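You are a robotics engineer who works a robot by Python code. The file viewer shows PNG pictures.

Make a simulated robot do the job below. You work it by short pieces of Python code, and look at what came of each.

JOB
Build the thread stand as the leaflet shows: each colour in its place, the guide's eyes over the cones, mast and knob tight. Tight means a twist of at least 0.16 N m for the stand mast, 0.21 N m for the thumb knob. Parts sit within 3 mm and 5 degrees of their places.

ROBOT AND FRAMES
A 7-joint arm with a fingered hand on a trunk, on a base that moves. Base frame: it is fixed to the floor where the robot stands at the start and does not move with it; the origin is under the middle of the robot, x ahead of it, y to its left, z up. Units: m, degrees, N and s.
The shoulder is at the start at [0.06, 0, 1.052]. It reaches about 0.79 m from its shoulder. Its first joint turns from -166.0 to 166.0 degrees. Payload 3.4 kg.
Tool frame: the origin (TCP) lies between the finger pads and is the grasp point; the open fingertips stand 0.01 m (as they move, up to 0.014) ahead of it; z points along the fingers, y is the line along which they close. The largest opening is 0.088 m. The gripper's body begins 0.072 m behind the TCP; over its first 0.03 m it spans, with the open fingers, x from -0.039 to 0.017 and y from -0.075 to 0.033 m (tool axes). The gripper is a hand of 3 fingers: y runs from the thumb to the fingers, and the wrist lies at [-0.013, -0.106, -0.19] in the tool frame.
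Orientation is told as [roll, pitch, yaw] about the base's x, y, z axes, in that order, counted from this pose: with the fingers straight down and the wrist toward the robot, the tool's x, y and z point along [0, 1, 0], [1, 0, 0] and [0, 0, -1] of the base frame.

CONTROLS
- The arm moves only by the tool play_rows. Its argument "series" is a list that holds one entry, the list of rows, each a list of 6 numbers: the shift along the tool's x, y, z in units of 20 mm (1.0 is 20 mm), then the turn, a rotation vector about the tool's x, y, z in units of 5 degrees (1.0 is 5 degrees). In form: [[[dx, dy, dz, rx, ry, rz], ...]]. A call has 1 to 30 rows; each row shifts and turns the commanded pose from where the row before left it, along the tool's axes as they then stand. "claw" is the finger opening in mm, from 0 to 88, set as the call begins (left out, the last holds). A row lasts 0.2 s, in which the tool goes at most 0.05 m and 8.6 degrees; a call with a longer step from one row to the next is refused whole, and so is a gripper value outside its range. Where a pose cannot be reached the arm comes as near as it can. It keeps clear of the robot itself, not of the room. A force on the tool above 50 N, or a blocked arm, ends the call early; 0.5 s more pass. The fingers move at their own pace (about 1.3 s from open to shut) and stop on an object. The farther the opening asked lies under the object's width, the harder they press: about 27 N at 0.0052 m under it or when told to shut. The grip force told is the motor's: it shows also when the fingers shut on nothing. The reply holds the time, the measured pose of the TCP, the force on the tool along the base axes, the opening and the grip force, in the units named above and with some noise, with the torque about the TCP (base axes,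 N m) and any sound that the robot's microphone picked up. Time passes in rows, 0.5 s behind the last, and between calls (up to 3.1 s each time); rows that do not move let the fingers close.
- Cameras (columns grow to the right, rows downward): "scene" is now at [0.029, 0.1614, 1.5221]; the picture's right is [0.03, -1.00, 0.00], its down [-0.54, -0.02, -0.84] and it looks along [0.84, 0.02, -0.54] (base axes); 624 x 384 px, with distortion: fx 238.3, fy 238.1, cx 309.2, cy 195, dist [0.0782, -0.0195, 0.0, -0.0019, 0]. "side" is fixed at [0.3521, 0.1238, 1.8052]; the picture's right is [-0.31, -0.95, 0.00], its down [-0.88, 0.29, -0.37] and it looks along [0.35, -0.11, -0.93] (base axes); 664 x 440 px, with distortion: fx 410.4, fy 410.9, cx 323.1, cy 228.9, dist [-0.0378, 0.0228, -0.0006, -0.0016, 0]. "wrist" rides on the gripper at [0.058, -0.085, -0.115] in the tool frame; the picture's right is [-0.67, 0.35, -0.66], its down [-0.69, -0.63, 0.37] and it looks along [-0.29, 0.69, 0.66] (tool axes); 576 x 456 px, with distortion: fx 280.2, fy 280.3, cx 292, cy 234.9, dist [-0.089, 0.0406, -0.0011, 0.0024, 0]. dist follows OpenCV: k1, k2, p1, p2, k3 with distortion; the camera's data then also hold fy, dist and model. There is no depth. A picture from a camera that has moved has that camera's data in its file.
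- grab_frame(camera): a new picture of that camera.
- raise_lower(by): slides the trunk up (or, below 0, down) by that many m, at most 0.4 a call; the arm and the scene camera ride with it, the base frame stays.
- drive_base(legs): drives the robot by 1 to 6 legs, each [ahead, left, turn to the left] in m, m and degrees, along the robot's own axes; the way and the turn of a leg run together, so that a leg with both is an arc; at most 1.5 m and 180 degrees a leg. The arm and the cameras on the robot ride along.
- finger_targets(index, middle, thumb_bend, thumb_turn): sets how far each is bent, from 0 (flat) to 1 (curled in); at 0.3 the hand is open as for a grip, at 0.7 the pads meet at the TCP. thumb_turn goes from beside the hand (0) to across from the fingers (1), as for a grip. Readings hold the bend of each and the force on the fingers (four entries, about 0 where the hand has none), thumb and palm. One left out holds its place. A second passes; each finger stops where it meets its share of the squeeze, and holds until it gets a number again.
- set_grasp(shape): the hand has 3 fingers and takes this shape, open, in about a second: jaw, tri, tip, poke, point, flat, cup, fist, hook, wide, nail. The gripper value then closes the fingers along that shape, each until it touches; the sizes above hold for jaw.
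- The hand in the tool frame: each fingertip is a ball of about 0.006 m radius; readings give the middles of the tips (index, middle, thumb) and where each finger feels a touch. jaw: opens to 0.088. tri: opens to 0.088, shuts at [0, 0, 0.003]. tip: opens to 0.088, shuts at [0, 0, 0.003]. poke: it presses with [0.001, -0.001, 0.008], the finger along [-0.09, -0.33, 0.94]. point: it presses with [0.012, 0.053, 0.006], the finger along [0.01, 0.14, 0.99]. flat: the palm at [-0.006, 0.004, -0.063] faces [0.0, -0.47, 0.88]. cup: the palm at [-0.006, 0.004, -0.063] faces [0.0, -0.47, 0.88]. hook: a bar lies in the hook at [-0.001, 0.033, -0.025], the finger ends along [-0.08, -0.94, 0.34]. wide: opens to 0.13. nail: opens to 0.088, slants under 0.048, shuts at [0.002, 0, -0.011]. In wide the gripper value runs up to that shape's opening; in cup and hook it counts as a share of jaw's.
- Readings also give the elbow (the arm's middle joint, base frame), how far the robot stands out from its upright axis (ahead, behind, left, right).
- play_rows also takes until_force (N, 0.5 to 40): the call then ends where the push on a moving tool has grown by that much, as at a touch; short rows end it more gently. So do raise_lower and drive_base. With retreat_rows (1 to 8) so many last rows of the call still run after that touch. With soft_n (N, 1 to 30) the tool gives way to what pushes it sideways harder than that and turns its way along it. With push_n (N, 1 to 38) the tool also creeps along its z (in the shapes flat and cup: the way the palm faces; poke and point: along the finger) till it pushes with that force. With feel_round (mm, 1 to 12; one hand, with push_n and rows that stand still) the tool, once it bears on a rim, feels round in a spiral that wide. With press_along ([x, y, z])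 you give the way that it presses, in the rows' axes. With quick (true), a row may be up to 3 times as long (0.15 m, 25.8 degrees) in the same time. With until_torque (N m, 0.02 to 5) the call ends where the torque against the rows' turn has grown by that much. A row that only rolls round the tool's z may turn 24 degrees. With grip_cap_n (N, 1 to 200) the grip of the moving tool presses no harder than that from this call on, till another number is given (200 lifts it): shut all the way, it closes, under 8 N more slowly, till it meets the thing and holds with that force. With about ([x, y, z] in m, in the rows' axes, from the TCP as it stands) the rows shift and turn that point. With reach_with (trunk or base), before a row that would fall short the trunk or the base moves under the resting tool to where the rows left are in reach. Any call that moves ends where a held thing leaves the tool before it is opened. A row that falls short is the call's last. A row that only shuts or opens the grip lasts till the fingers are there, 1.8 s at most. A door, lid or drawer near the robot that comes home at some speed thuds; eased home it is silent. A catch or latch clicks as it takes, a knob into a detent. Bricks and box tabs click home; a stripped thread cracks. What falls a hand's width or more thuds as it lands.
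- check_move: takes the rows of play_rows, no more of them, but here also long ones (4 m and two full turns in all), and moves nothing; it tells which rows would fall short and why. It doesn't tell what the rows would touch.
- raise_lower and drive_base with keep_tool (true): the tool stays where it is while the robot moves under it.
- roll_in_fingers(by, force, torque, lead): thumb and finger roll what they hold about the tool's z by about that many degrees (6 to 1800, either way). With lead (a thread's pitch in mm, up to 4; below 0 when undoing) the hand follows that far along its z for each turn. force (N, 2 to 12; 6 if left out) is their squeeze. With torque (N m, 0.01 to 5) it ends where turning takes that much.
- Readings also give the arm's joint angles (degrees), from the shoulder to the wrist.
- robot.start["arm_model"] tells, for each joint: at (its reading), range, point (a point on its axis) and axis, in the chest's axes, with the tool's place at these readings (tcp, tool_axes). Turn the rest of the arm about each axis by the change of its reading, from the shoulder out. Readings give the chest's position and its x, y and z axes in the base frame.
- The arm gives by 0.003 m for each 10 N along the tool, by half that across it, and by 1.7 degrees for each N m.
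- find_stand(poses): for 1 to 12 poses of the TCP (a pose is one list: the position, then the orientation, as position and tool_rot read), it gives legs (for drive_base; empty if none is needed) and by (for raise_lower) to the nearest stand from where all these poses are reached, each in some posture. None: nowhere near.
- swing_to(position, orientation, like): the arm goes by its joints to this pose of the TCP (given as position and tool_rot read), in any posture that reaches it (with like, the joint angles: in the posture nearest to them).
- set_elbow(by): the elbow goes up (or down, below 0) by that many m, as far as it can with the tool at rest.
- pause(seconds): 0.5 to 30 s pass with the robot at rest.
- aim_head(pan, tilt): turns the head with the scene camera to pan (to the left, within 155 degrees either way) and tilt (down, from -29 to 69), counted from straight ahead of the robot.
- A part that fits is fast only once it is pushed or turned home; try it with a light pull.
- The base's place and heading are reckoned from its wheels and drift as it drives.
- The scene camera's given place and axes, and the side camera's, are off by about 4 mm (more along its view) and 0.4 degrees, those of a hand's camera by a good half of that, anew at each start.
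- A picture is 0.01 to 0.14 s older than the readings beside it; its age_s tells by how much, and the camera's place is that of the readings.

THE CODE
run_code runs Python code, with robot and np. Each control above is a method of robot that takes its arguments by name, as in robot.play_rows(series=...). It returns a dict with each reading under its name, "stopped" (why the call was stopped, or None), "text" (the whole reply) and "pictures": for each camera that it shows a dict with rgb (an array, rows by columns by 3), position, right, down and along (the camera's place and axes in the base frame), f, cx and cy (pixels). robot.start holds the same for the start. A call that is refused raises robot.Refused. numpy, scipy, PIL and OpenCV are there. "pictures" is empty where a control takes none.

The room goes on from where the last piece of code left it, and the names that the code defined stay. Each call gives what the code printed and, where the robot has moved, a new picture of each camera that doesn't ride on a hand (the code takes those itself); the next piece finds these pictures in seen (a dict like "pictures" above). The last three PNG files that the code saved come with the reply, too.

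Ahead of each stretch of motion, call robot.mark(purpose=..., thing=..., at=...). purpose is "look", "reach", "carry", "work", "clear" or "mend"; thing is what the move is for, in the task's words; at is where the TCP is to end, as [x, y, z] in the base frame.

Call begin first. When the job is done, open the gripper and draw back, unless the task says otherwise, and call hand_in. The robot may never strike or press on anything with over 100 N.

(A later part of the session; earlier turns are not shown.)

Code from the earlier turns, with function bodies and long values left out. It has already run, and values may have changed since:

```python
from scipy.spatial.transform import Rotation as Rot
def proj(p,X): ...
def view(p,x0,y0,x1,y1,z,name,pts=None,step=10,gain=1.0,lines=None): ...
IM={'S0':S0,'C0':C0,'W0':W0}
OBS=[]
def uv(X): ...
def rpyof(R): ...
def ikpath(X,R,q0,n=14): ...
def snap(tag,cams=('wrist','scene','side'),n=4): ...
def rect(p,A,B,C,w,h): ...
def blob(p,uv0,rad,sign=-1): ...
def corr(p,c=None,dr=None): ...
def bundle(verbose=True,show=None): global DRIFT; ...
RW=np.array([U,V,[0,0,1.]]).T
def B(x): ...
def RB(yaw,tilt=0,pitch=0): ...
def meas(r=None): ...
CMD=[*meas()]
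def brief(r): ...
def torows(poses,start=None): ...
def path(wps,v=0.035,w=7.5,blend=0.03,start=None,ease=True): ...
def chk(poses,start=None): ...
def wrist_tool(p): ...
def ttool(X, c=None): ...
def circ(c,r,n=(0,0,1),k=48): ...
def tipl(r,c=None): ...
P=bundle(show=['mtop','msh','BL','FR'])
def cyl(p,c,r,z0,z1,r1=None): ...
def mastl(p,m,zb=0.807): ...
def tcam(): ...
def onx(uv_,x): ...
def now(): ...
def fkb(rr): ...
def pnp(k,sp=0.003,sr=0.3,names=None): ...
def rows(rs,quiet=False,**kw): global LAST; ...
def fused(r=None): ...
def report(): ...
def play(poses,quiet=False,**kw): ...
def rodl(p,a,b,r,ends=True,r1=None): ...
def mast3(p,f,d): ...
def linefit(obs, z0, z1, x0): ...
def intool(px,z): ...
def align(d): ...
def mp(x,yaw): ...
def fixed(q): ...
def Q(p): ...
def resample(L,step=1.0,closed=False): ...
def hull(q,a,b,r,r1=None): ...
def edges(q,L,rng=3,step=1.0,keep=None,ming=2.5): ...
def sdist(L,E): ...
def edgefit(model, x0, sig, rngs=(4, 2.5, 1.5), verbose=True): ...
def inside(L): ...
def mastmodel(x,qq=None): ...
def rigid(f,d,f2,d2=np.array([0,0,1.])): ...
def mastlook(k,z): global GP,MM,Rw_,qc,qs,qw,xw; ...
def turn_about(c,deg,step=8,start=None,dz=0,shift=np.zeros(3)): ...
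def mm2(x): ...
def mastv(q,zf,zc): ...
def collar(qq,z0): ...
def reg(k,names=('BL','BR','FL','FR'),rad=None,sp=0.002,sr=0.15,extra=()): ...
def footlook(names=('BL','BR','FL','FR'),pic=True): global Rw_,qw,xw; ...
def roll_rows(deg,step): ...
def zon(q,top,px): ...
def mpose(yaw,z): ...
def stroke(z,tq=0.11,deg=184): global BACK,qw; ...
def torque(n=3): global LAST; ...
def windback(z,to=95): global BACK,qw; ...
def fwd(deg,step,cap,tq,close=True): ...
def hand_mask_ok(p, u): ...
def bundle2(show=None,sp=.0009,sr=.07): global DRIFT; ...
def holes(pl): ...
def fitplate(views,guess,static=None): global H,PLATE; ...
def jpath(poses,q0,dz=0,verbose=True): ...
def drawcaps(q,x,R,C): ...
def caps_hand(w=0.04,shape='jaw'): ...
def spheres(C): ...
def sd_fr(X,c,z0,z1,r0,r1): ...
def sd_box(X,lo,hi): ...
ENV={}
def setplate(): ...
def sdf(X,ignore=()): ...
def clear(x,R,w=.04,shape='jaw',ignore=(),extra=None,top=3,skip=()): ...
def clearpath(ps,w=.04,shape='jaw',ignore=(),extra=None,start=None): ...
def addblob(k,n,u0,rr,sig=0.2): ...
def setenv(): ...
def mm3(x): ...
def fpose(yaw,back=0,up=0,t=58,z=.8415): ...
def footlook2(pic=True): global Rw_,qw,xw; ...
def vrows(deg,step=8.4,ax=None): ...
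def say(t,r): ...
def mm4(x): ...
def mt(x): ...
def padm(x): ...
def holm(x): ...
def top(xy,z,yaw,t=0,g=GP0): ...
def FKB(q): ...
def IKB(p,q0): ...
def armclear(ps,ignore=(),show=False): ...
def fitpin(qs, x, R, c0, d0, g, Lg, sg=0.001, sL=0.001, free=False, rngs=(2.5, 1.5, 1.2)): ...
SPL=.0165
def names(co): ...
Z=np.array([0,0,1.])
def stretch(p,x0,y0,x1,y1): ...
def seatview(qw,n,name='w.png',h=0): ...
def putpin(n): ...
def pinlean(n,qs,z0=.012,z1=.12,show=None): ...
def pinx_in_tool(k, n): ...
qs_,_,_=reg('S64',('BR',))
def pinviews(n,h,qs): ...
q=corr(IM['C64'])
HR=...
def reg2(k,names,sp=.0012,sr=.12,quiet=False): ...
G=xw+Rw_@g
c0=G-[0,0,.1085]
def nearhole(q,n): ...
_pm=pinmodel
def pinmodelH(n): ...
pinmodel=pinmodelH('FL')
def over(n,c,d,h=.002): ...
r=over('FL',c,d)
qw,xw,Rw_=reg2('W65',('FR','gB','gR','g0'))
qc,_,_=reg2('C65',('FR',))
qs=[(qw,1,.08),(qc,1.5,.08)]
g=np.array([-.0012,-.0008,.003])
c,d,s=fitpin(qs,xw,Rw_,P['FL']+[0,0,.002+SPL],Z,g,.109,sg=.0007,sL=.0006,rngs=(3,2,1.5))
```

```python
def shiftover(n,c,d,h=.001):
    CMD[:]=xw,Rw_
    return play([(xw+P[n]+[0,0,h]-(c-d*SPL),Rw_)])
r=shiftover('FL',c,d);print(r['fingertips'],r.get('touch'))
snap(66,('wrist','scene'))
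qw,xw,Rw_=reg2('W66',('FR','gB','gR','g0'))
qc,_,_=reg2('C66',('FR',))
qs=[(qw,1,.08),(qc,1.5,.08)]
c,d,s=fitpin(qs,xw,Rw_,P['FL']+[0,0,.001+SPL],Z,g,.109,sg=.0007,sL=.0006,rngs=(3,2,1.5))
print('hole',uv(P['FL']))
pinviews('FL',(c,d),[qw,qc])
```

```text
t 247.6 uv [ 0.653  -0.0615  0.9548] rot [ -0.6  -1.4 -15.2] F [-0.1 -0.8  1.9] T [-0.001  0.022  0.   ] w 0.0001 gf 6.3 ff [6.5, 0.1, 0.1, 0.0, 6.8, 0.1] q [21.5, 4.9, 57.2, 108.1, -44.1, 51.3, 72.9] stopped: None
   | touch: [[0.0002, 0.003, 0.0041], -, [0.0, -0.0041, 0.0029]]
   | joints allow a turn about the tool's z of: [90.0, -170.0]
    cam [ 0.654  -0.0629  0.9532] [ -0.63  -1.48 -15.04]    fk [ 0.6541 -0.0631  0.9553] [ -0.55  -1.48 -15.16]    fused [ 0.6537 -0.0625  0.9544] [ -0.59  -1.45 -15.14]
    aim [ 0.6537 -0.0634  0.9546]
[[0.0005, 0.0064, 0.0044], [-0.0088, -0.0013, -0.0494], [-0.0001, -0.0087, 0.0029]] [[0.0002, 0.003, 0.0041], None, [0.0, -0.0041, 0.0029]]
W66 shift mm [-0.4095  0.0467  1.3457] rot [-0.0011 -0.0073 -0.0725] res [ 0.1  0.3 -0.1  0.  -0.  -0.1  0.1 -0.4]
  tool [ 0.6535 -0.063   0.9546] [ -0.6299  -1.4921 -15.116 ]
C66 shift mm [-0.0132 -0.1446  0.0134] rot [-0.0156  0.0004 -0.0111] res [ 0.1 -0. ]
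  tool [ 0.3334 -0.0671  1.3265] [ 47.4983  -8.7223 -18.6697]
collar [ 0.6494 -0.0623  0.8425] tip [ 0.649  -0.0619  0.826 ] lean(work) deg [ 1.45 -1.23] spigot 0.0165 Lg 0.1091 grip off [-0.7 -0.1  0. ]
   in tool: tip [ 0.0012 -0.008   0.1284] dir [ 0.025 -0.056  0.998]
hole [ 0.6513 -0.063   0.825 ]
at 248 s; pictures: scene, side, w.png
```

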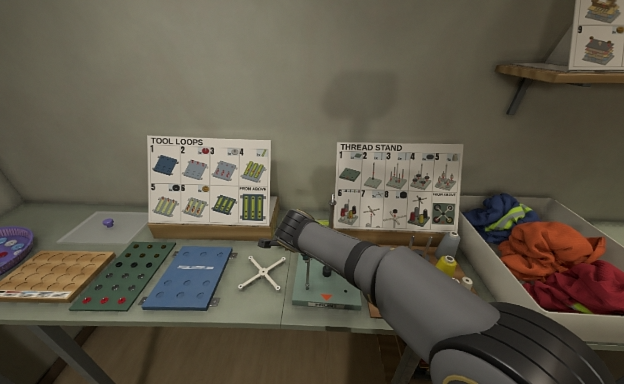

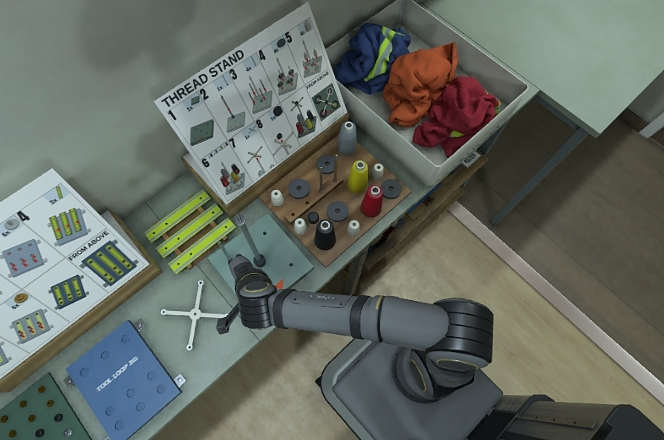

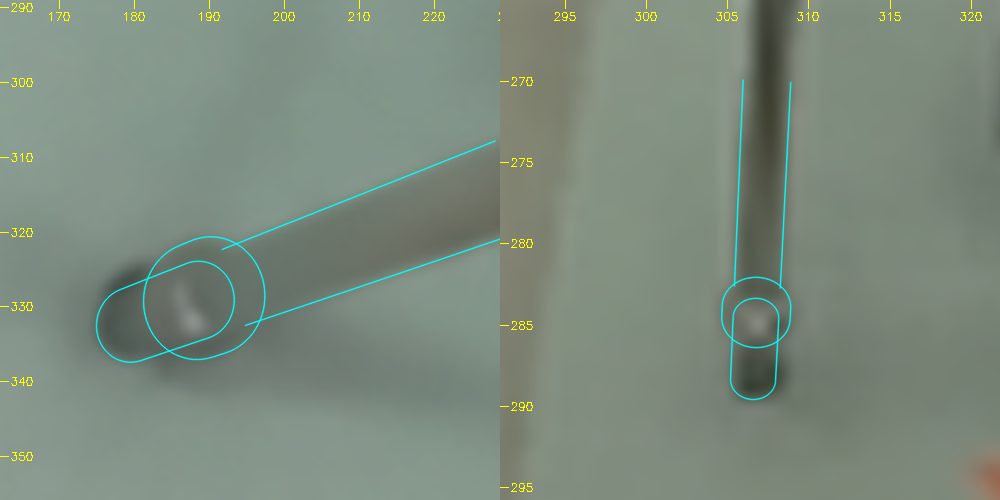

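```python
CMD[:]=xw,Rw_
sh=P['FL']-(c-d*SPL);sh[2]=0
r=play([(xw+[0,0,.003],Rw_),(xw+[0,0,.003]+sh,Rw_)]);print(r['fingertips'],r.get('touch'))
snap(67,('wrist','scene'))
qw,xw,Rw_=reg2('W67',('FR','gB','gR','g0'))
qc,_,_=reg2('C67',('FR',))
qs=[(qw,1,.08),(qc,1.5,.08)]
c,d,s=fitpin(qs,xw,Rw_,P['FL']+[0,0,.003+SPL],Z,g,.109,sg=.0007,sL=.0006,rngs=(3,2,1.5))
print('hole',uv(P['FL']))
pinviews('FL',(c,d),[qw,qc])
```

```text
t 248.4 uv [ 0.6558 -0.064   0.9569] rot [ -0.6  -1.4 -15.2] F [-0.2 -0.1 -1.6] T [-0.009  0.004  0.   ] w 0.0001 gf 6.2 ff [6.3, 0.0, 0.0, 0.0, 6.5, 0.0] q [21.6, 5.1, 57.0, 107.6, -43.9, 51.5, 72.2] stopped: None
   | touch: [[0.0005, 0.0021, 0.0047], -, [0.0001, -0.0042, 0.0027]]
   | joints allow a turn about the tool's z of: [90.0, -170.0]
    cam [ 0.6545 -0.0634  0.9574] [ -0.65  -1.47 -15.15]    fk [ 0.6562 -0.0646  0.9568] [ -0.63  -1.37 -15.14]    fused [ 0.6555 -0.064   0.957 ] [ -0.63  -1.41 -15.17]
    aim [ 0.6559 -0.064   0.9576]
[[0.0005, 0.0064, 0.0044], [-0.0088, -0.0013, -0.0494], [-0.0001, -0.0087, 0.0029]] [[0.0005, 0.0021, 0.0047], None, [0.0001, -0.0042, 0.0027]]
W67 shift mm [ 1.1748 -1.0185 -0.6778] rot [-0.0322 -0.0343  0.0001] res [-0.1 -0.2 -0.   0.3  0.1  0.1  0.2 -0.1]
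  tool [ 0.6557 -0.0645  0.9568] [ -0.6699  -1.5105 -15.1466]
C67 shift mm [-0.0225 -0.1689  0.0106] rot [-0.0181  0.0016 -0.0131] res [0.1 0. ]
  tool [ 0.3336 -0.0671  1.3264] [ 47.4884  -8.7144 -18.6694]
collar [ 0.6531 -0.065   0.8447] tip [ 0.6529 -0.0648  0.8282] lean(work) deg [ 0.69 -0.73] spigot 0.0165 Lg 0.1092 grip off [-0.9  0.   0. ]
   in tool: tip [ 0.0005 -0.006   0.1285] dir [ 0.021 -0.041  0.999]
hole [ 0.6513 -0.063   0.825 ]
at 248 s; pictures: scene, side, w.png
```

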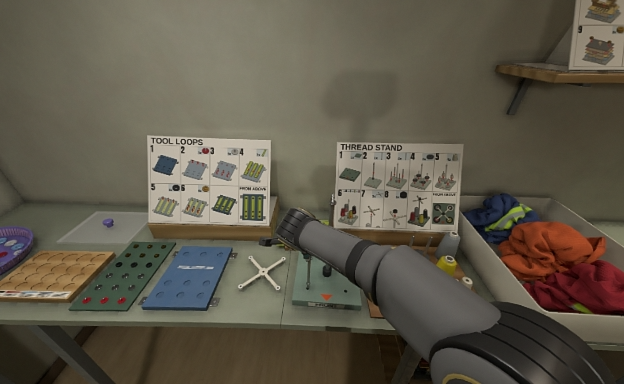

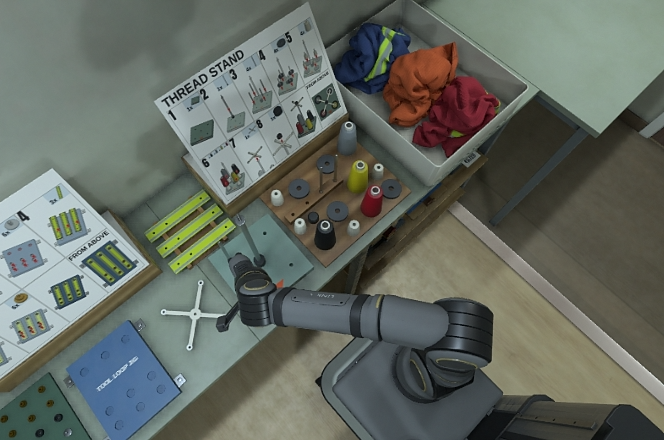

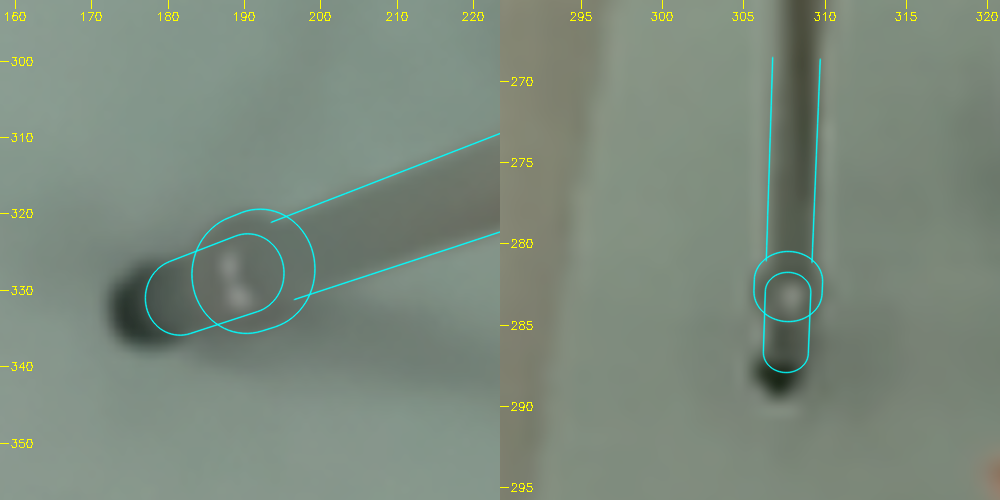

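```python
CMD[:]=xw,Rw_
sh=P['FL']+B([-.0003,.0003,0])-(c-d*SPL);sh[2]=0
x0=xw+sh
r=play([(x0,Rw_),(x0,Rw_)]+[(x0-[0,0,dz],Rw_) for dz in(.002,.004,.006,.008)],until_force=3);print(r['fingertips'],r.get('touch'))
snap(68,('wrist','scene'))
qw,xw,Rw_=reg2('W68',('FR','gB','gR','g0'))
qc,_,_=reg2('C68',('FR',))
qs=[(qw,1,.08),(qc,1.5,.08)]
c,d,s=fitpin(qs,xw,Rw_,np.r_[P['FL'][:2],xw[2]-.112],Z,g,.109,sg=.0007,sL=.0006,rngs=(3,2,1.5))
print('hole',uv(P['FL']))
pinviews('FL',(c,d),[qw,qc])
```

```text
t 250.0 uv [ 0.6539 -0.0619  0.9507] rot [ -0.6  -1.4 -15.2] F [-0.1 -0.8  2.5] T [ 0.009 -0.004 -0.01 ] w 0.0 gf 6.2 ff [6.3, 0.0, 0.0, 0.0, 6.5, 0.0] q [20.9, 5.7, 56.8, 108.5, -45.3, 51.0, 74.1] stopped: None
   | touch: [[0.0006, 0.0039, 0.004], -, [0.0005, -0.0038, 0.003]]
   | joints allow a turn about the tool's z of: [90.0, -30.0]
    cam [ 0.6545 -0.0622  0.9497] [ -0.65  -1.55 -15.08]    fk [ 0.655  -0.0631  0.9501] [ -0.52  -1.41 -15.26]    fused [ 0.6545 -0.0624  0.9502] [ -0.59  -1.45 -15.18]
    aim [ 0.6538 -0.0624  0.9488]
[[0.0005, 0.0064, 0.0044], [-0.0088, -0.0013, -0.0494], [-0.0001, -0.0087, 0.0029]] [[0.0006, 0.0039, 0.004], None, [0.0005, -0.0038, 0.003]]
W68 shift mm [-0.0223 -0.3382  0.2747] rot [-0.0059 -0.0032 -0.0401] res [ 0.   0.1 -0.   0.2 -0.   0.1  0.1 -0.4]
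  tool [ 0.6544 -0.0626  0.95  ] [ -0.6577  -1.5534 -15.1224]
C68 shift mm [-0.0422 -0.1523 -0.0059] rot [-0.0161  0.0049 -0.0121] res [0.1 0. ]
  tool [ 0.3335 -0.0671  1.3265] [ 47.4937  -8.7192 -18.67  ]
collar [ 0.6516 -0.0633  0.8379] tip [ 0.6513 -0.0631  0.8214] lean(work) deg [ 0.88 -0.64] spigot 0.0165 Lg 0.1091 grip off [-0.9  0.1  0. ]
   in tool: tip [ 0.0002 -0.0063  0.1285] dir [ 0.018 -0.045  0.999]
hole [ 0.6513 -0.063   0.825 ]
at 250 s; pictures: scene, side, w.png
```

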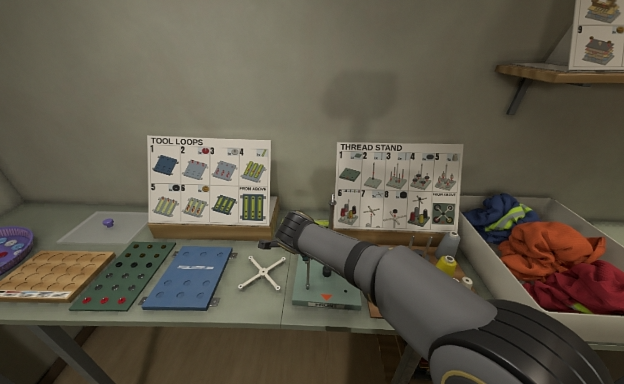

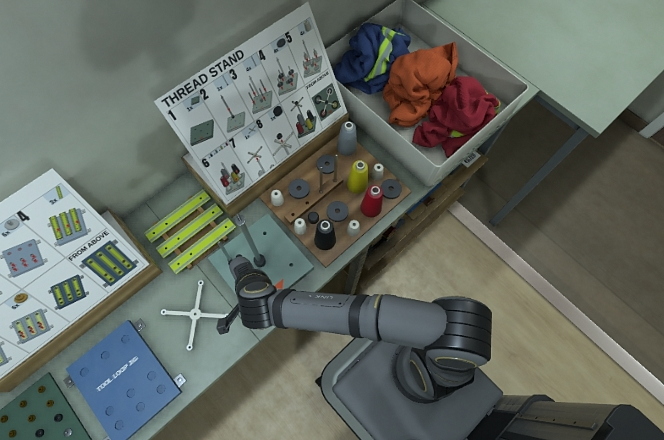

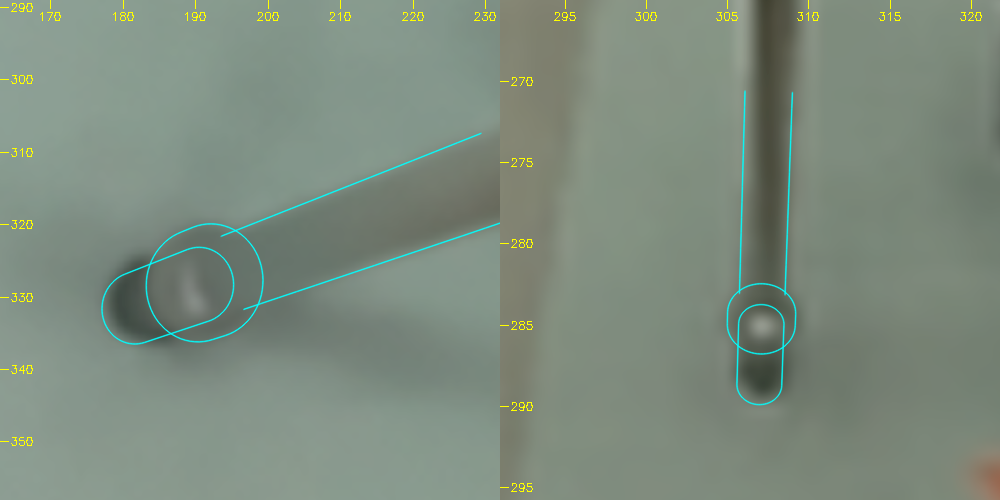

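```python
robot.mark(purpose='work',thing='second spool pin',at=[float(a) for a in xw-[0,0,.013]])
CMD[:]=xw,Rw_
x0=xw-np.r_[d[:2],0]*.115
r=play([(x0,Rw_),(x0,Rw_),(x0,Rw_)]+[(x0-[0,0,dz],Rw_) for dz in(.002,.004,.006,.008,.009)],grip_cap_n=11);print(r['fingertips'],r.get('touch'))
snap(69,('wrist','scene'))
qw,xw,Rw_=reg2('W69',('FR','gB','gR','g0'))
qc,_,_=reg2('C69',('FR',))
qs=[(qw,1,.08),(qc,1.5,.08)]
c,d,s=fitpin(qs,xw,Rw_,np.r_[P['FL'][:2],xw[2]-.112],Z,g,.109,sg=.001,sL=.002,rngs=(3,2,1.5))
print('hole',uv(P['FL']))
pinviews('FL',(c,d),[qw,qc])
view(IM['W69'],250,260,320,320,12,'w2.png',step=10,gain=1.5)
```

```text
t 252.1 uv [ 0.6519 -0.0606  0.939 ] rot [ -0.6  -1.4 -15.2] F [ 0.1 -0.4  0.2] T [-0.026 -0.032  0.   ] w 0.0 gf 10.8 ff [0.0, 0.0, 0.0, 0.0, 0.0, 0.0] q [20.0, 6.4, 56.5, 109.8, -47.2, 50.3, 76.4] stopped: None
   | joints allow a turn about the tool's z of: [90.0, -20.0]
    cam [ 0.6521 -0.0589  0.9403] [ -0.62  -1.47 -15.02]    fk [ 0.6534 -0.0614  0.9406] [ -0.59  -1.51 -15.19]    fused [ 0.6525 -0.0603  0.94  ] [ -0.6   -1.46 -15.14]
    aim [ 0.6526 -0.0613  0.941 ]
[[0.0022, 0.0016, 0.0032], [-0.0081, -0.0018, -0.0501], [-0.0001, -0.0057, 0.0028]] None
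skip gR [-4.023  -0.5537]
skip g0 [-4.3944 -1.0906]
W69 shift mm [ 0.6874 -1.8324 -0.2216] rot [-0.0751 -0.019  -0.0316] res [-0.  -0.1  0.4  0.4]
  tool [ 0.6528 -0.0609  0.9402] [ -0.6857  -1.5111 -15.0544]
C69 shift mm [-0.0142 -0.1869  0.0193] rot [-0.0202  0.0001 -0.0143] res [ 0.1 -0. ]
  tool [ 0.3335 -0.0671  1.3264] [ 47.4878  -8.7188 -18.6705]
collar [ 0.6539 -0.0682  0.8273] tip [ 0.6539 -0.0692  0.8108] lean(work) deg [-0.12  3.49] spigot 0.0165 Lg 0.1101 grip off [0.9 1.7 0.1]
   in tool: tip [-0.0062 -0.0002  0.1295] dir [-0.046 -0.009  0.999]
hole [ 0.6513 -0.063   0.825 ]
at 252 s; pictures: scene, side, w.png, w2.png
```

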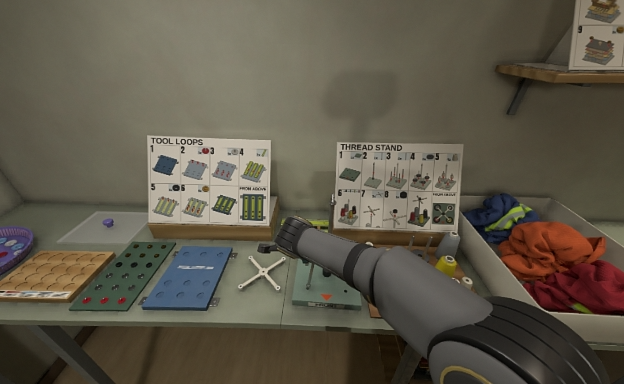

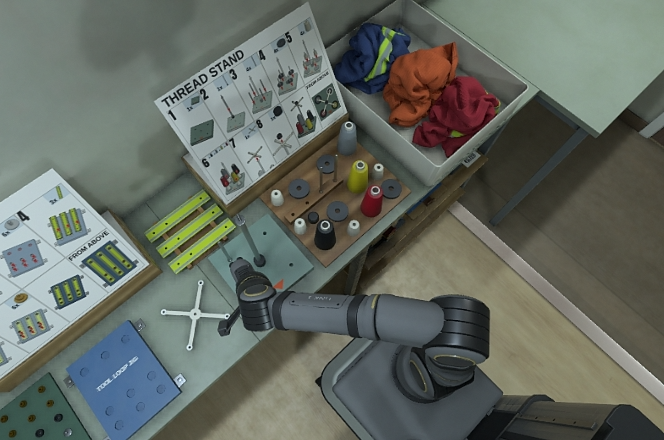

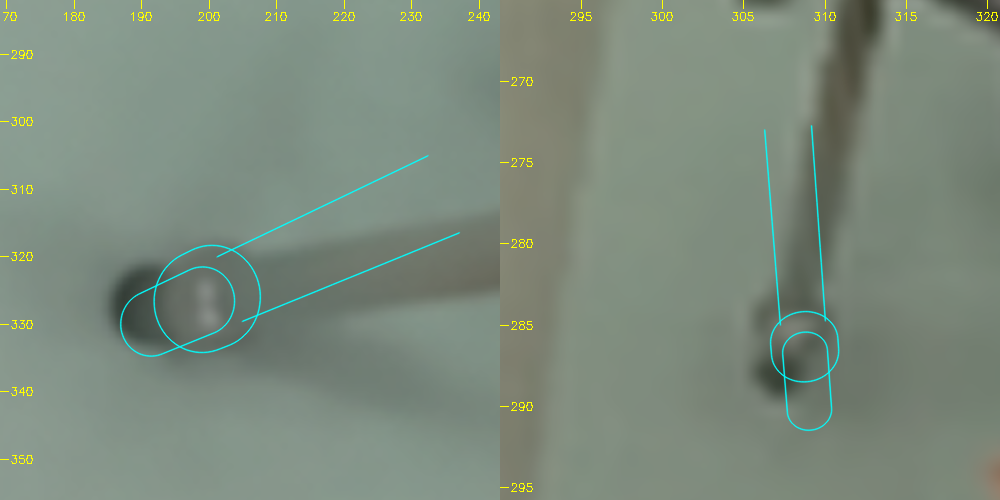

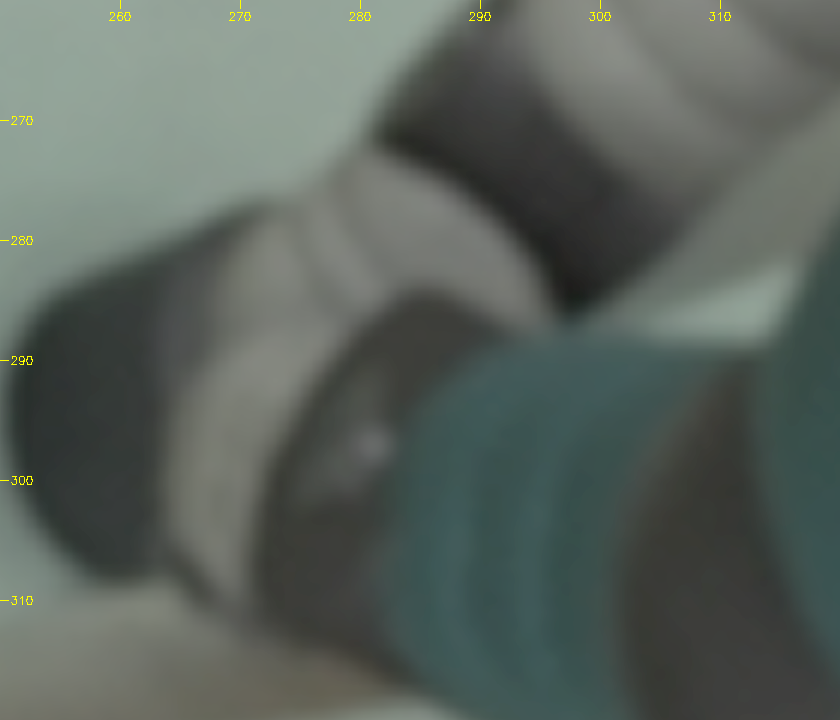

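```python
snap(70)
qw,xw,Rw_=reg2('W70',('FR','gB'),sp=.002)
qc,_,_=reg2('C70',('FR',))
def fitstand(n,qs,e0,sig=(.0005,.0005,.1,.1,.005),rngs=(4,2.5,1.5),keep=None):
    # pin with its spigot in hole n: e = offset u,v at the plate, slopes u,v, collar height
    def un(e):
        d=B([e[2],e[3],1.]);d/=np.linalg.norm(d);return P[n]+B([e[0],e[1],0])+d*e[4],d
    f=pinmodelH(n)
    def model(e):
        M=f(qs,*un(e));return [m for i,m in enumerate(M) if i%4!=1]
    e,E=edgefit(model,e0,np.array(sig),rngs=rngs,verbose=False);c,d=un(e)
    print(n,'lean',np.degrees(np.arctan(e[2:4])).round(2),'collar h',round(e[4]*1000,1),'off',(e[:2]*1000).round(1),'top',uv(c+d*.127),[len(a) for a in E])
    return c,d
c,d=fitstand('FL',[(qw,1,.075),(qc,1.5,.075)],[0,0,0,-.14,.012])
view(qw,170,260,350,370,6,'w.png',step=10,gain=1.5,lines=[m[1] for m in _pm([(qw,1,.127)],c,d)])
view(qc,290,245,330,295,18,'c.png',step=5,gain=1.4,lines=[m[1] for m in _pm([(qc,1,.127)],c,d)])
print('top in tool',Rw_.T@(c+d*.127-xw),'at tcp level',Rw_.T@(c+d*(xw[2]-c[2])/d[2]-xw))
```

```text
W70 shift mm [ 0.7498 -2.1833 -0.2587] rot [-0.0313 -0.0079 -0.0161] res [-0.  -0.   0.2  0.2]
  tool [ 0.6529 -0.0611  0.9401] [ -0.6462  -1.489  -15.0399]
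C70 shift mm [-0.0095 -0.1872  0.0227] rot [-0.0202 -0.0007 -0.0142] res [ 0.1 -0. ]
  tool [ 0.3335 -0.0671  1.3264] [ 47.4879  -8.7195 -18.6705]
FL lean [-0.29 -8.24] collar h 12.9 off [-0.2 -0.1] top [ 0.6504 -0.0832  0.9635] [19, 58, 57, 0, 14, 14]
top in tool [-0.0222  0.004  -0.023 ] at tcp level [-0.0186  0.0026  0.0003]
at 252 s; pictures: w.png, c.png
```

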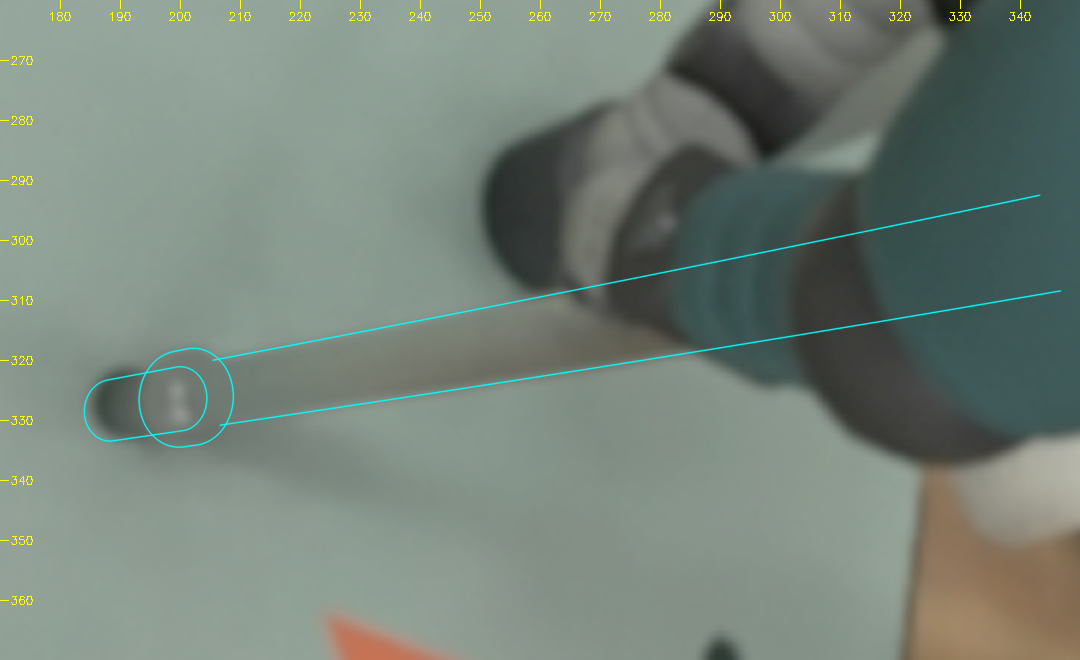

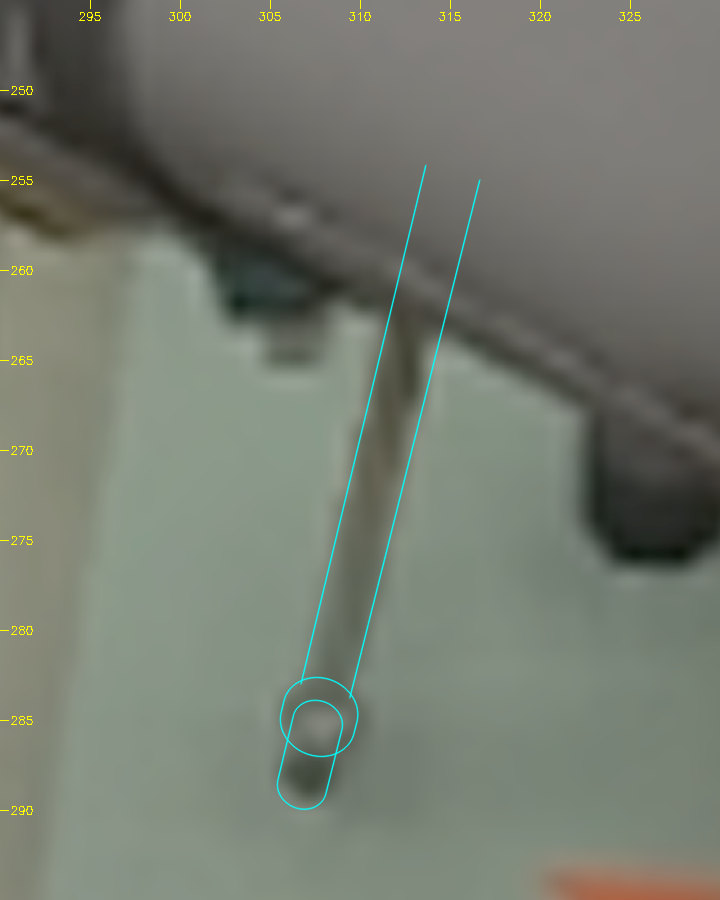

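```python
GC=np.array([0,.0025,.002]);DT=np.array([-.04,-np.sin(np.radians(9)),np.cos(np.radians(9))]);DT/=np.linalg.norm(DT)
DT=np.array([.03,DT[1],DT[2]]);DT/=np.linalg.norm(DT)   # pin top a little toward the palm's middle (-x)
def cagepose(pt,d,yaw):
    R=RB(yaw)@align(DT)           # DT -> straight down
    ax=np.cross(Z,d);D=Rot.from_rotvec(ax/(np.linalg.norm(ax)+1e-12)*np.arcsin(np.linalg.norm(ax))).as_matrix()
    R=D@R;return (pt-R@GC,R)
print(cagepose(P['FL'],Z,-15)[1]@DT,rpyof(RW.T@cagepose(P['FL'],Z,-15)[1]))
pt=c+d*.078
dh=(d*.5+Z*.5);dh/=np.linalg.norm(dh)
goal=cagepose(pt,dh,-15)
CMD[:]=xw,Rw_
ps=path([goal],v=.009,w=4)
ENV['loose']=('fr',uv(c+d*.12),.95,.964,.004,.004)
print(len(ps),uv(goal[0]));clearpath(ps[:2],w=.088);clearpath(ps,w=.05);armclear(ps);del ENV['loose']
robot.mark(purpose='mend',thing='second spool pin',at=[float(a) for a in goal[0]])
r=robot.set_grasp(shape='tri');LAST=r
r=play(ps,claw=22,grip_cap_n=5);print(r['fingertips'],r.get('touch'))
snap(71,('wrist','scene'))
qw,xw,Rw_=reg2('W71',('FR','gB','gR'),sp=.002)
qc,_,_=reg2('C71',('FR',))
c,d=fitstand('FL',[(qw,1,.05),(qc,1.5,.05)],[0,0,0,-.144,.0129])
view(qw,170,230,350,360,6,'w.png',step=10,gain=1.5,lines=[m[1] for m in _pm([(qw,1,.127)],c,d)]+tipl(LAST))
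def attcp(c,d): 
    a=Rw_.T@(c-xw);b=Rw_.T@d;return a+b*(.002-a[2])/b[2]
print('top in tool',Rw_.T@(c+d*.128-xw),'at tcp level',attcp(c,d))
```

```text
[-0.  0. -1.] [ -1.7412  -8.9959 -14.863 ]
5 [ 0.648  -0.0755  0.9166]
clearance [(18.5, 'mast', 'fing', 1), (21.2, 'loose', 'fing', 1), (48.5, 'pinBL', 'tip', 0), (74.0, 'foot', 'tip', 1), (78.7, 'collar', 'palm', 0)]
clearance [(9.4, 'loose', 'fing', 4), (18.2, 'mast', 'fing', 4), (56.9, 'pinBL', 'fing', 0), (63.0, 'foot', 'tip', 4), (78.3, 'plate', 'tip', 4)]
forearm [(134, 'loose', 4), (140, 'collar', 4), (144, 'mast', 4)] j6 38.0 46.0 end [-34.   0.   0. 122. -56.  38.  90.] maxstep 40.0
t 254.7 uv [ 0.6468 -0.0732  0.9155] rot [  2.   -8.3 -15.3] F [ 0.1  0.3 -1. ] T [ 0.008  0.018 -0.04 ] w 0.0209 gf 0.0 ff [0.0, 0.0, 0.0, 0.1, 0.0, 0.1] q [20.5, 0.5, 54.8, 121.4, -57.0, 39.2, 90.2] stopped: None
   | joints allow a turn about the tool's z of: [110.0, -20.0]
    cam [ 0.6479 -0.0742  0.9164] [  1.96  -8.3  -15.28]    fk [ 0.6486 -0.0753  0.9163] [  1.96  -8.23 -15.36]    fused [ 0.6478 -0.0742  0.9161] [  1.98  -8.28 -15.32]
    aim [ 0.648  -0.0755  0.9166]
[[0.0068, 0.0171, 0.0039], [-0.0071, 0.0171, 0.0028], [0.0002, -0.0179, 0.0027]] None
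W71 shift mm [ 0.0326 -0.2887  0.2691] rot [-0.0098  0.0011  0.0042] res [ 0.  -0.  -0.1  0.   0.  -0. ]
  tool [ 0.6479 -0.0745  0.9167] [  1.9542  -8.3012 -15.2731]
C71 shift mm [-0.1851 -0.8981  0.0092] rot [-0.0955  0.019  -0.0706] res [0.4 0. ]
  tool [ 0.3333 -0.068   1.3265] [ 47.4106  -8.7311 -18.7144]
FL lean [  3.54 -12.25] collar h 11.5 off [-0.1 -0.1] top [ 0.6596 -0.0924  0.9601] [13, 45, 49, 0, 0, 0]
top in tool [-0.013   0.0223 -0.042 ] at tcp level [-0.0058  0.0107  0.002 ]
at 255 s; pictures: scene, side, w.png
```

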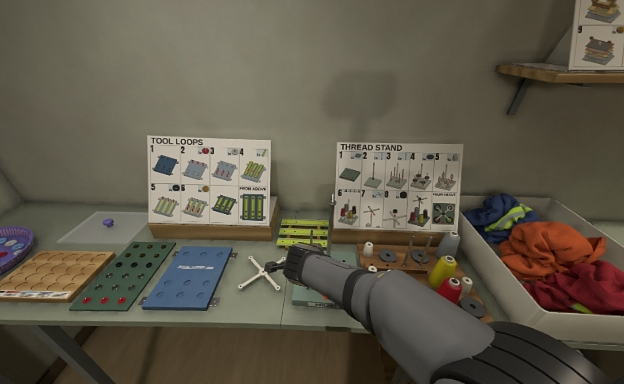

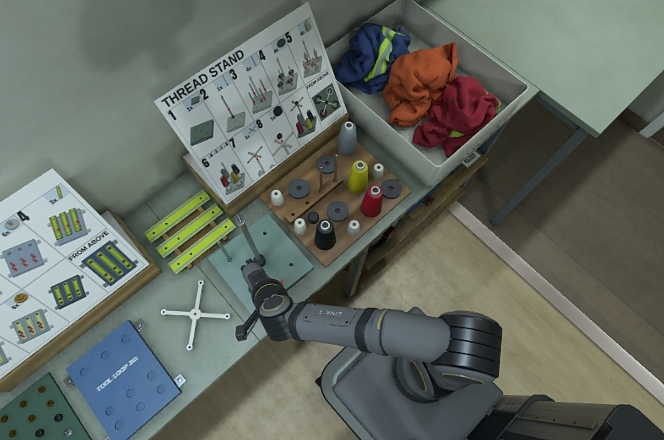

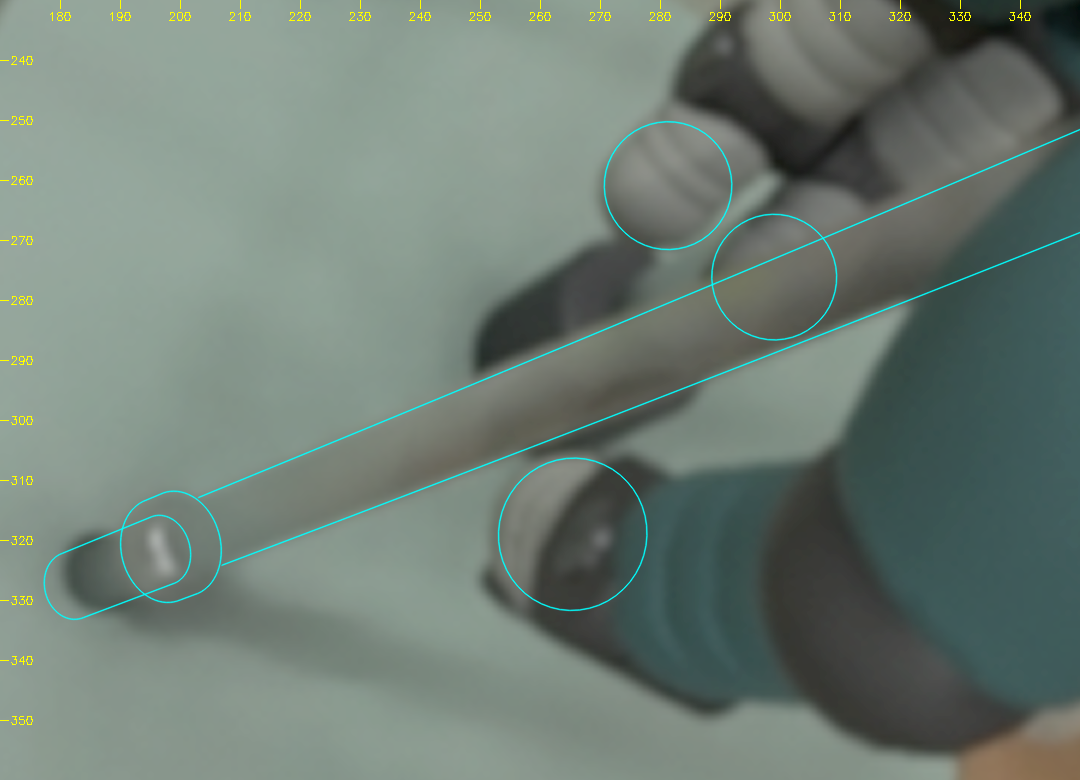

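```python
d=B([np.tan(np.radians(-.29)),np.tan(np.radians(-8.24)),1]);d/=np.linalg.norm(d);c=P['FL']+B([-.0002,-.0001,0])+d*.0129
view(qw,170,230,350,360,6,'w.png',step=10,gain=1.5,lines=[m[1] for m in _pm([(qw,1,.127)],c,d)]+tipl(LAST))
print('top in tool',Rw_.T@(c+d*.128-xw),'at tcp level',attcp(c,d))
```

```text
top in tool [-0.0063  0.0116 -0.0468] at tcp level [-0.001   0.0028  0.002 ]
at 255 s; pictures: w.png
```

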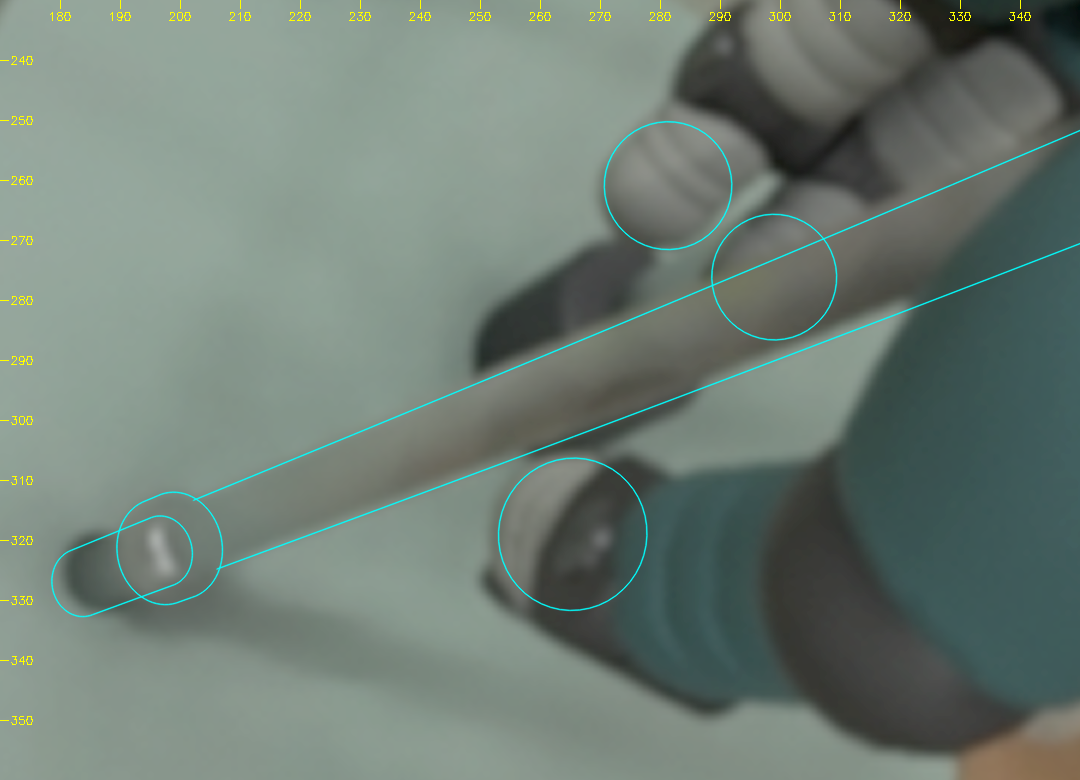

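```python
CMD[:]=xw,Rw_
goal=cagepose(P['FL']+[0,0,.086],Z,-15)
ps=path([goal],v=.005,w=2)
r=rows([[0]*6,[0]*6]+torows(ps),claw=3,grip_cap_n=5);print(r['fingertips'],r.get('touch'),uv(goal[0]))
snap(72,('wrist','scene'))
qw,xw,Rw_=reg2('W72',('FR','gB','gR'),sp=.002)
c=P['FL']+[0,0,.0129];d=Z
view(qw,170,230,350,360,6,'w.png',step=10,gain=1.5,lines=[m[1] for m in _pm([(qw,1,.127)],c,d)]+tipl(LAST))
print('top in tool',Rw_.T@(c+d*.128-xw),'at tcp level',attcp(c,d))
```

```text
t 256.9 uv [ 0.6467 -0.0626  0.9138] rot [ -1.7  -9.2 -14.9] F [0.4 0.2 2.1] T [-0.017 -0.014  0.   ] w 0.0027 gf 2.0 ff [1.9, 1.3, 0.0, 0.0, 2.1, 0.1] q [16.8, 6.2, 56.3, 118.4, -63.5, 47.5, 94.1] stopped: None
   | touch: [[0.0044, 0.004, 0.0034], [-0.0028, 0.0052, 0.0012], [-0.0005, -0.0018, 0.003]]
   | joints allow a turn about the tool's z of: [110.0, -20.0]
    cam [ 0.6474 -0.0628  0.9127] [ -1.85  -9.05 -14.77]    fk [ 0.6487 -0.0631  0.914 ] [ -1.56  -9.13 -15.01]    fused [ 0.6476 -0.0628  0.9135] [ -1.7   -9.13 -14.9 ]
[[0.0087, 0.0073, 0.0039], [-0.0069, 0.006, 0.0018], [-0.0002, -0.0073, 0.0019]] [[0.0044, 0.004, 0.0034], [-0.0028, 0.0052, 0.0012], [-0.0005, -0.0018, 0.003]] [ 0.6487 -0.0622  0.9126]
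W72 shift mm [ 0.9006 -0.2734  0.7255] rot [ 0.0528 -0.0434 -0.0858] res [-0.2  0.3  0.2 -0.4  0.3 -0.2]
  tool [ 0.6483 -0.0631  0.9134] [ -1.7847  -9.0757 -14.8642]
top in tool [-0.0007  0.0112 -0.0514] at tcp level [0.001  0.0027 0.002 ]
at 257 s; pictures: scene, side, w.png
```

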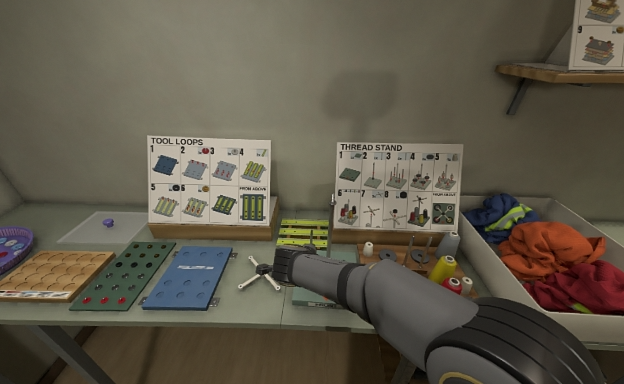

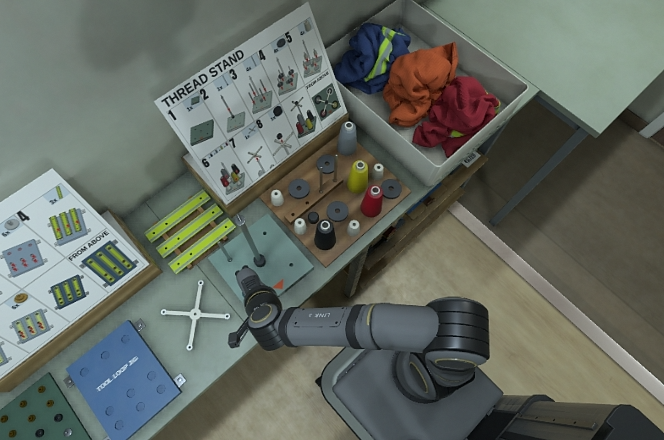

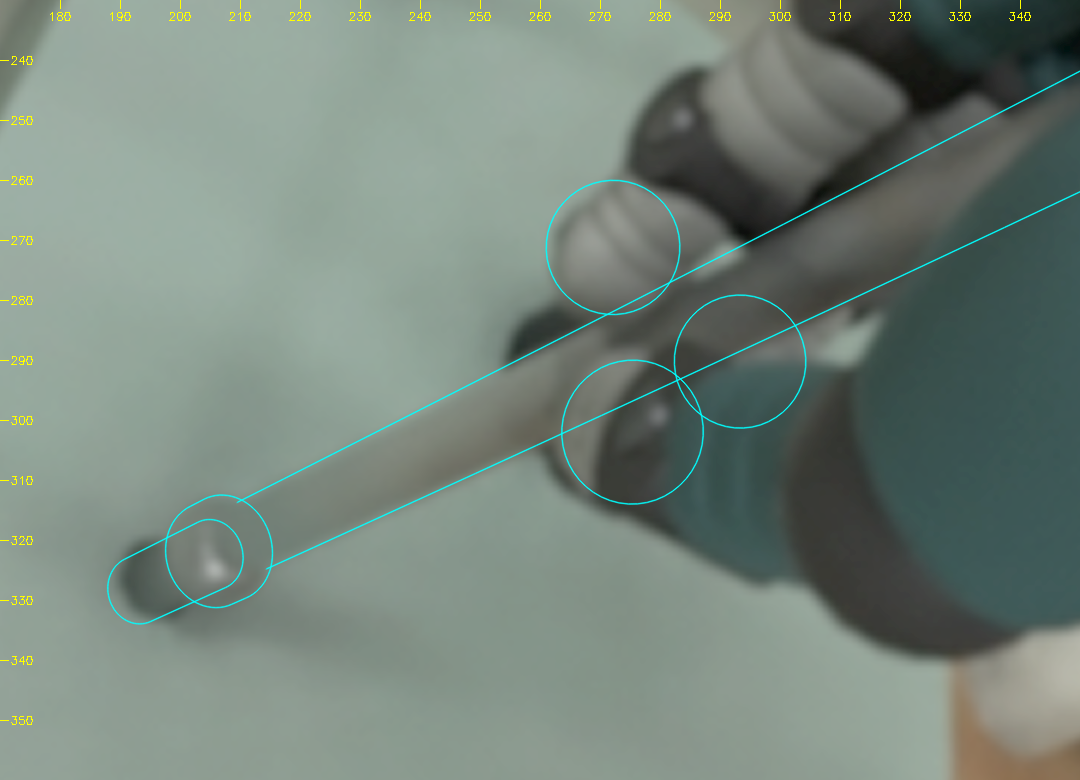

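```python
robot.mark(purpose='work',thing='second spool pin',at=[float(a) for a in xw-[0,0,.028]])
CMD[:]=xw,Rw_
x0=xw.copy()
r=play([(x0-[0,0,dz],Rw_) for dz in(.004,.008,.012,.015,.018,.021,.021,.021)],until_force=9);print(r['fingertips'],r.get('touch'))
snap(73,('wrist','scene'))
qw,xw,Rw_=reg2('W73',('FR','gB','gR'),sp=.002)
c,d=fitstand('FL',[(qw,1,.04)],[0,0,0,0,.006],sig=(.0003,.0003,.012,.012,.006))
view(qw,170,230,350,360,6,'w.png',step=10,gain=1.5,lines=[m[1] for m in _pm([(qw,1,.127)],c,Z)]+tipl(LAST))
print('top in tool',Rw_.T@(c+Z*.128-xw),'at tcp level',attcp(c,Z))
```

```text
t 258.9 uv [ 0.6469 -0.0616  0.8949] rot [ -1.6  -9.3 -14.9] F [-1.1  0.   5.1] T [-0.018  0.008 -0.01 ] w 0.0035 gf 4.5 ff [1.3, 2.6, 0.0, 0.1, 3.3, 6.1] q [14.9, 9.5, 55.1, 119.9, -69.0, 47.8, 99.4] stopped: None
   | mean force: [0.15, -0.21, 5.48]
   | touch: [[0.002, 0.0032, 0.0036], [-0.0039, 0.0045, 0.0019], [-0.0013, -0.0017, 0.0033]]
   | joints allow a turn about the tool's z of: [110.0, -30.0]
    cam [ 0.6476 -0.0628  0.895 ] [ -1.69  -9.19 -14.76]    fk [ 0.6487 -0.0634  0.8947] [ -1.65  -9.09 -14.98]    fused [ 0.6478 -0.0626  0.8949] [ -1.65  -9.19 -14.89]
    aim [ 0.6483 -0.0631  0.8924]
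[[0.007, 0.0053, 0.0029], [-0.007, 0.008, 0.0031], [-0.0002, -0.0073, 0.0019]] [[0.002, 0.0032, 0.0036], [-0.0039, 0.0045, 0.0019], [-0.0013, -0.0017, 0.0033]]
W73 shift mm [ 0.6112 -0.1544  0.0405] rot [ 0.0244 -0.0062 -0.0628] res [-0.1  0.2  0.   0.1  0.1 -0.4]
  tool [ 0.6482 -0.063   0.895 ] [ -1.669   -9.1905 -14.8293]
FL lean [ 0.02 -2.43] collar h 5.3 off [-0.4 -0.1] top [ 0.651  -0.0687  0.9572] [23, 35, 33]
top in tool [-0.0014  0.0128 -0.062 ] at tcp level [0.0005 0.0025 0.002 ]
at 259 s; pictures: scene, side, w.png
```

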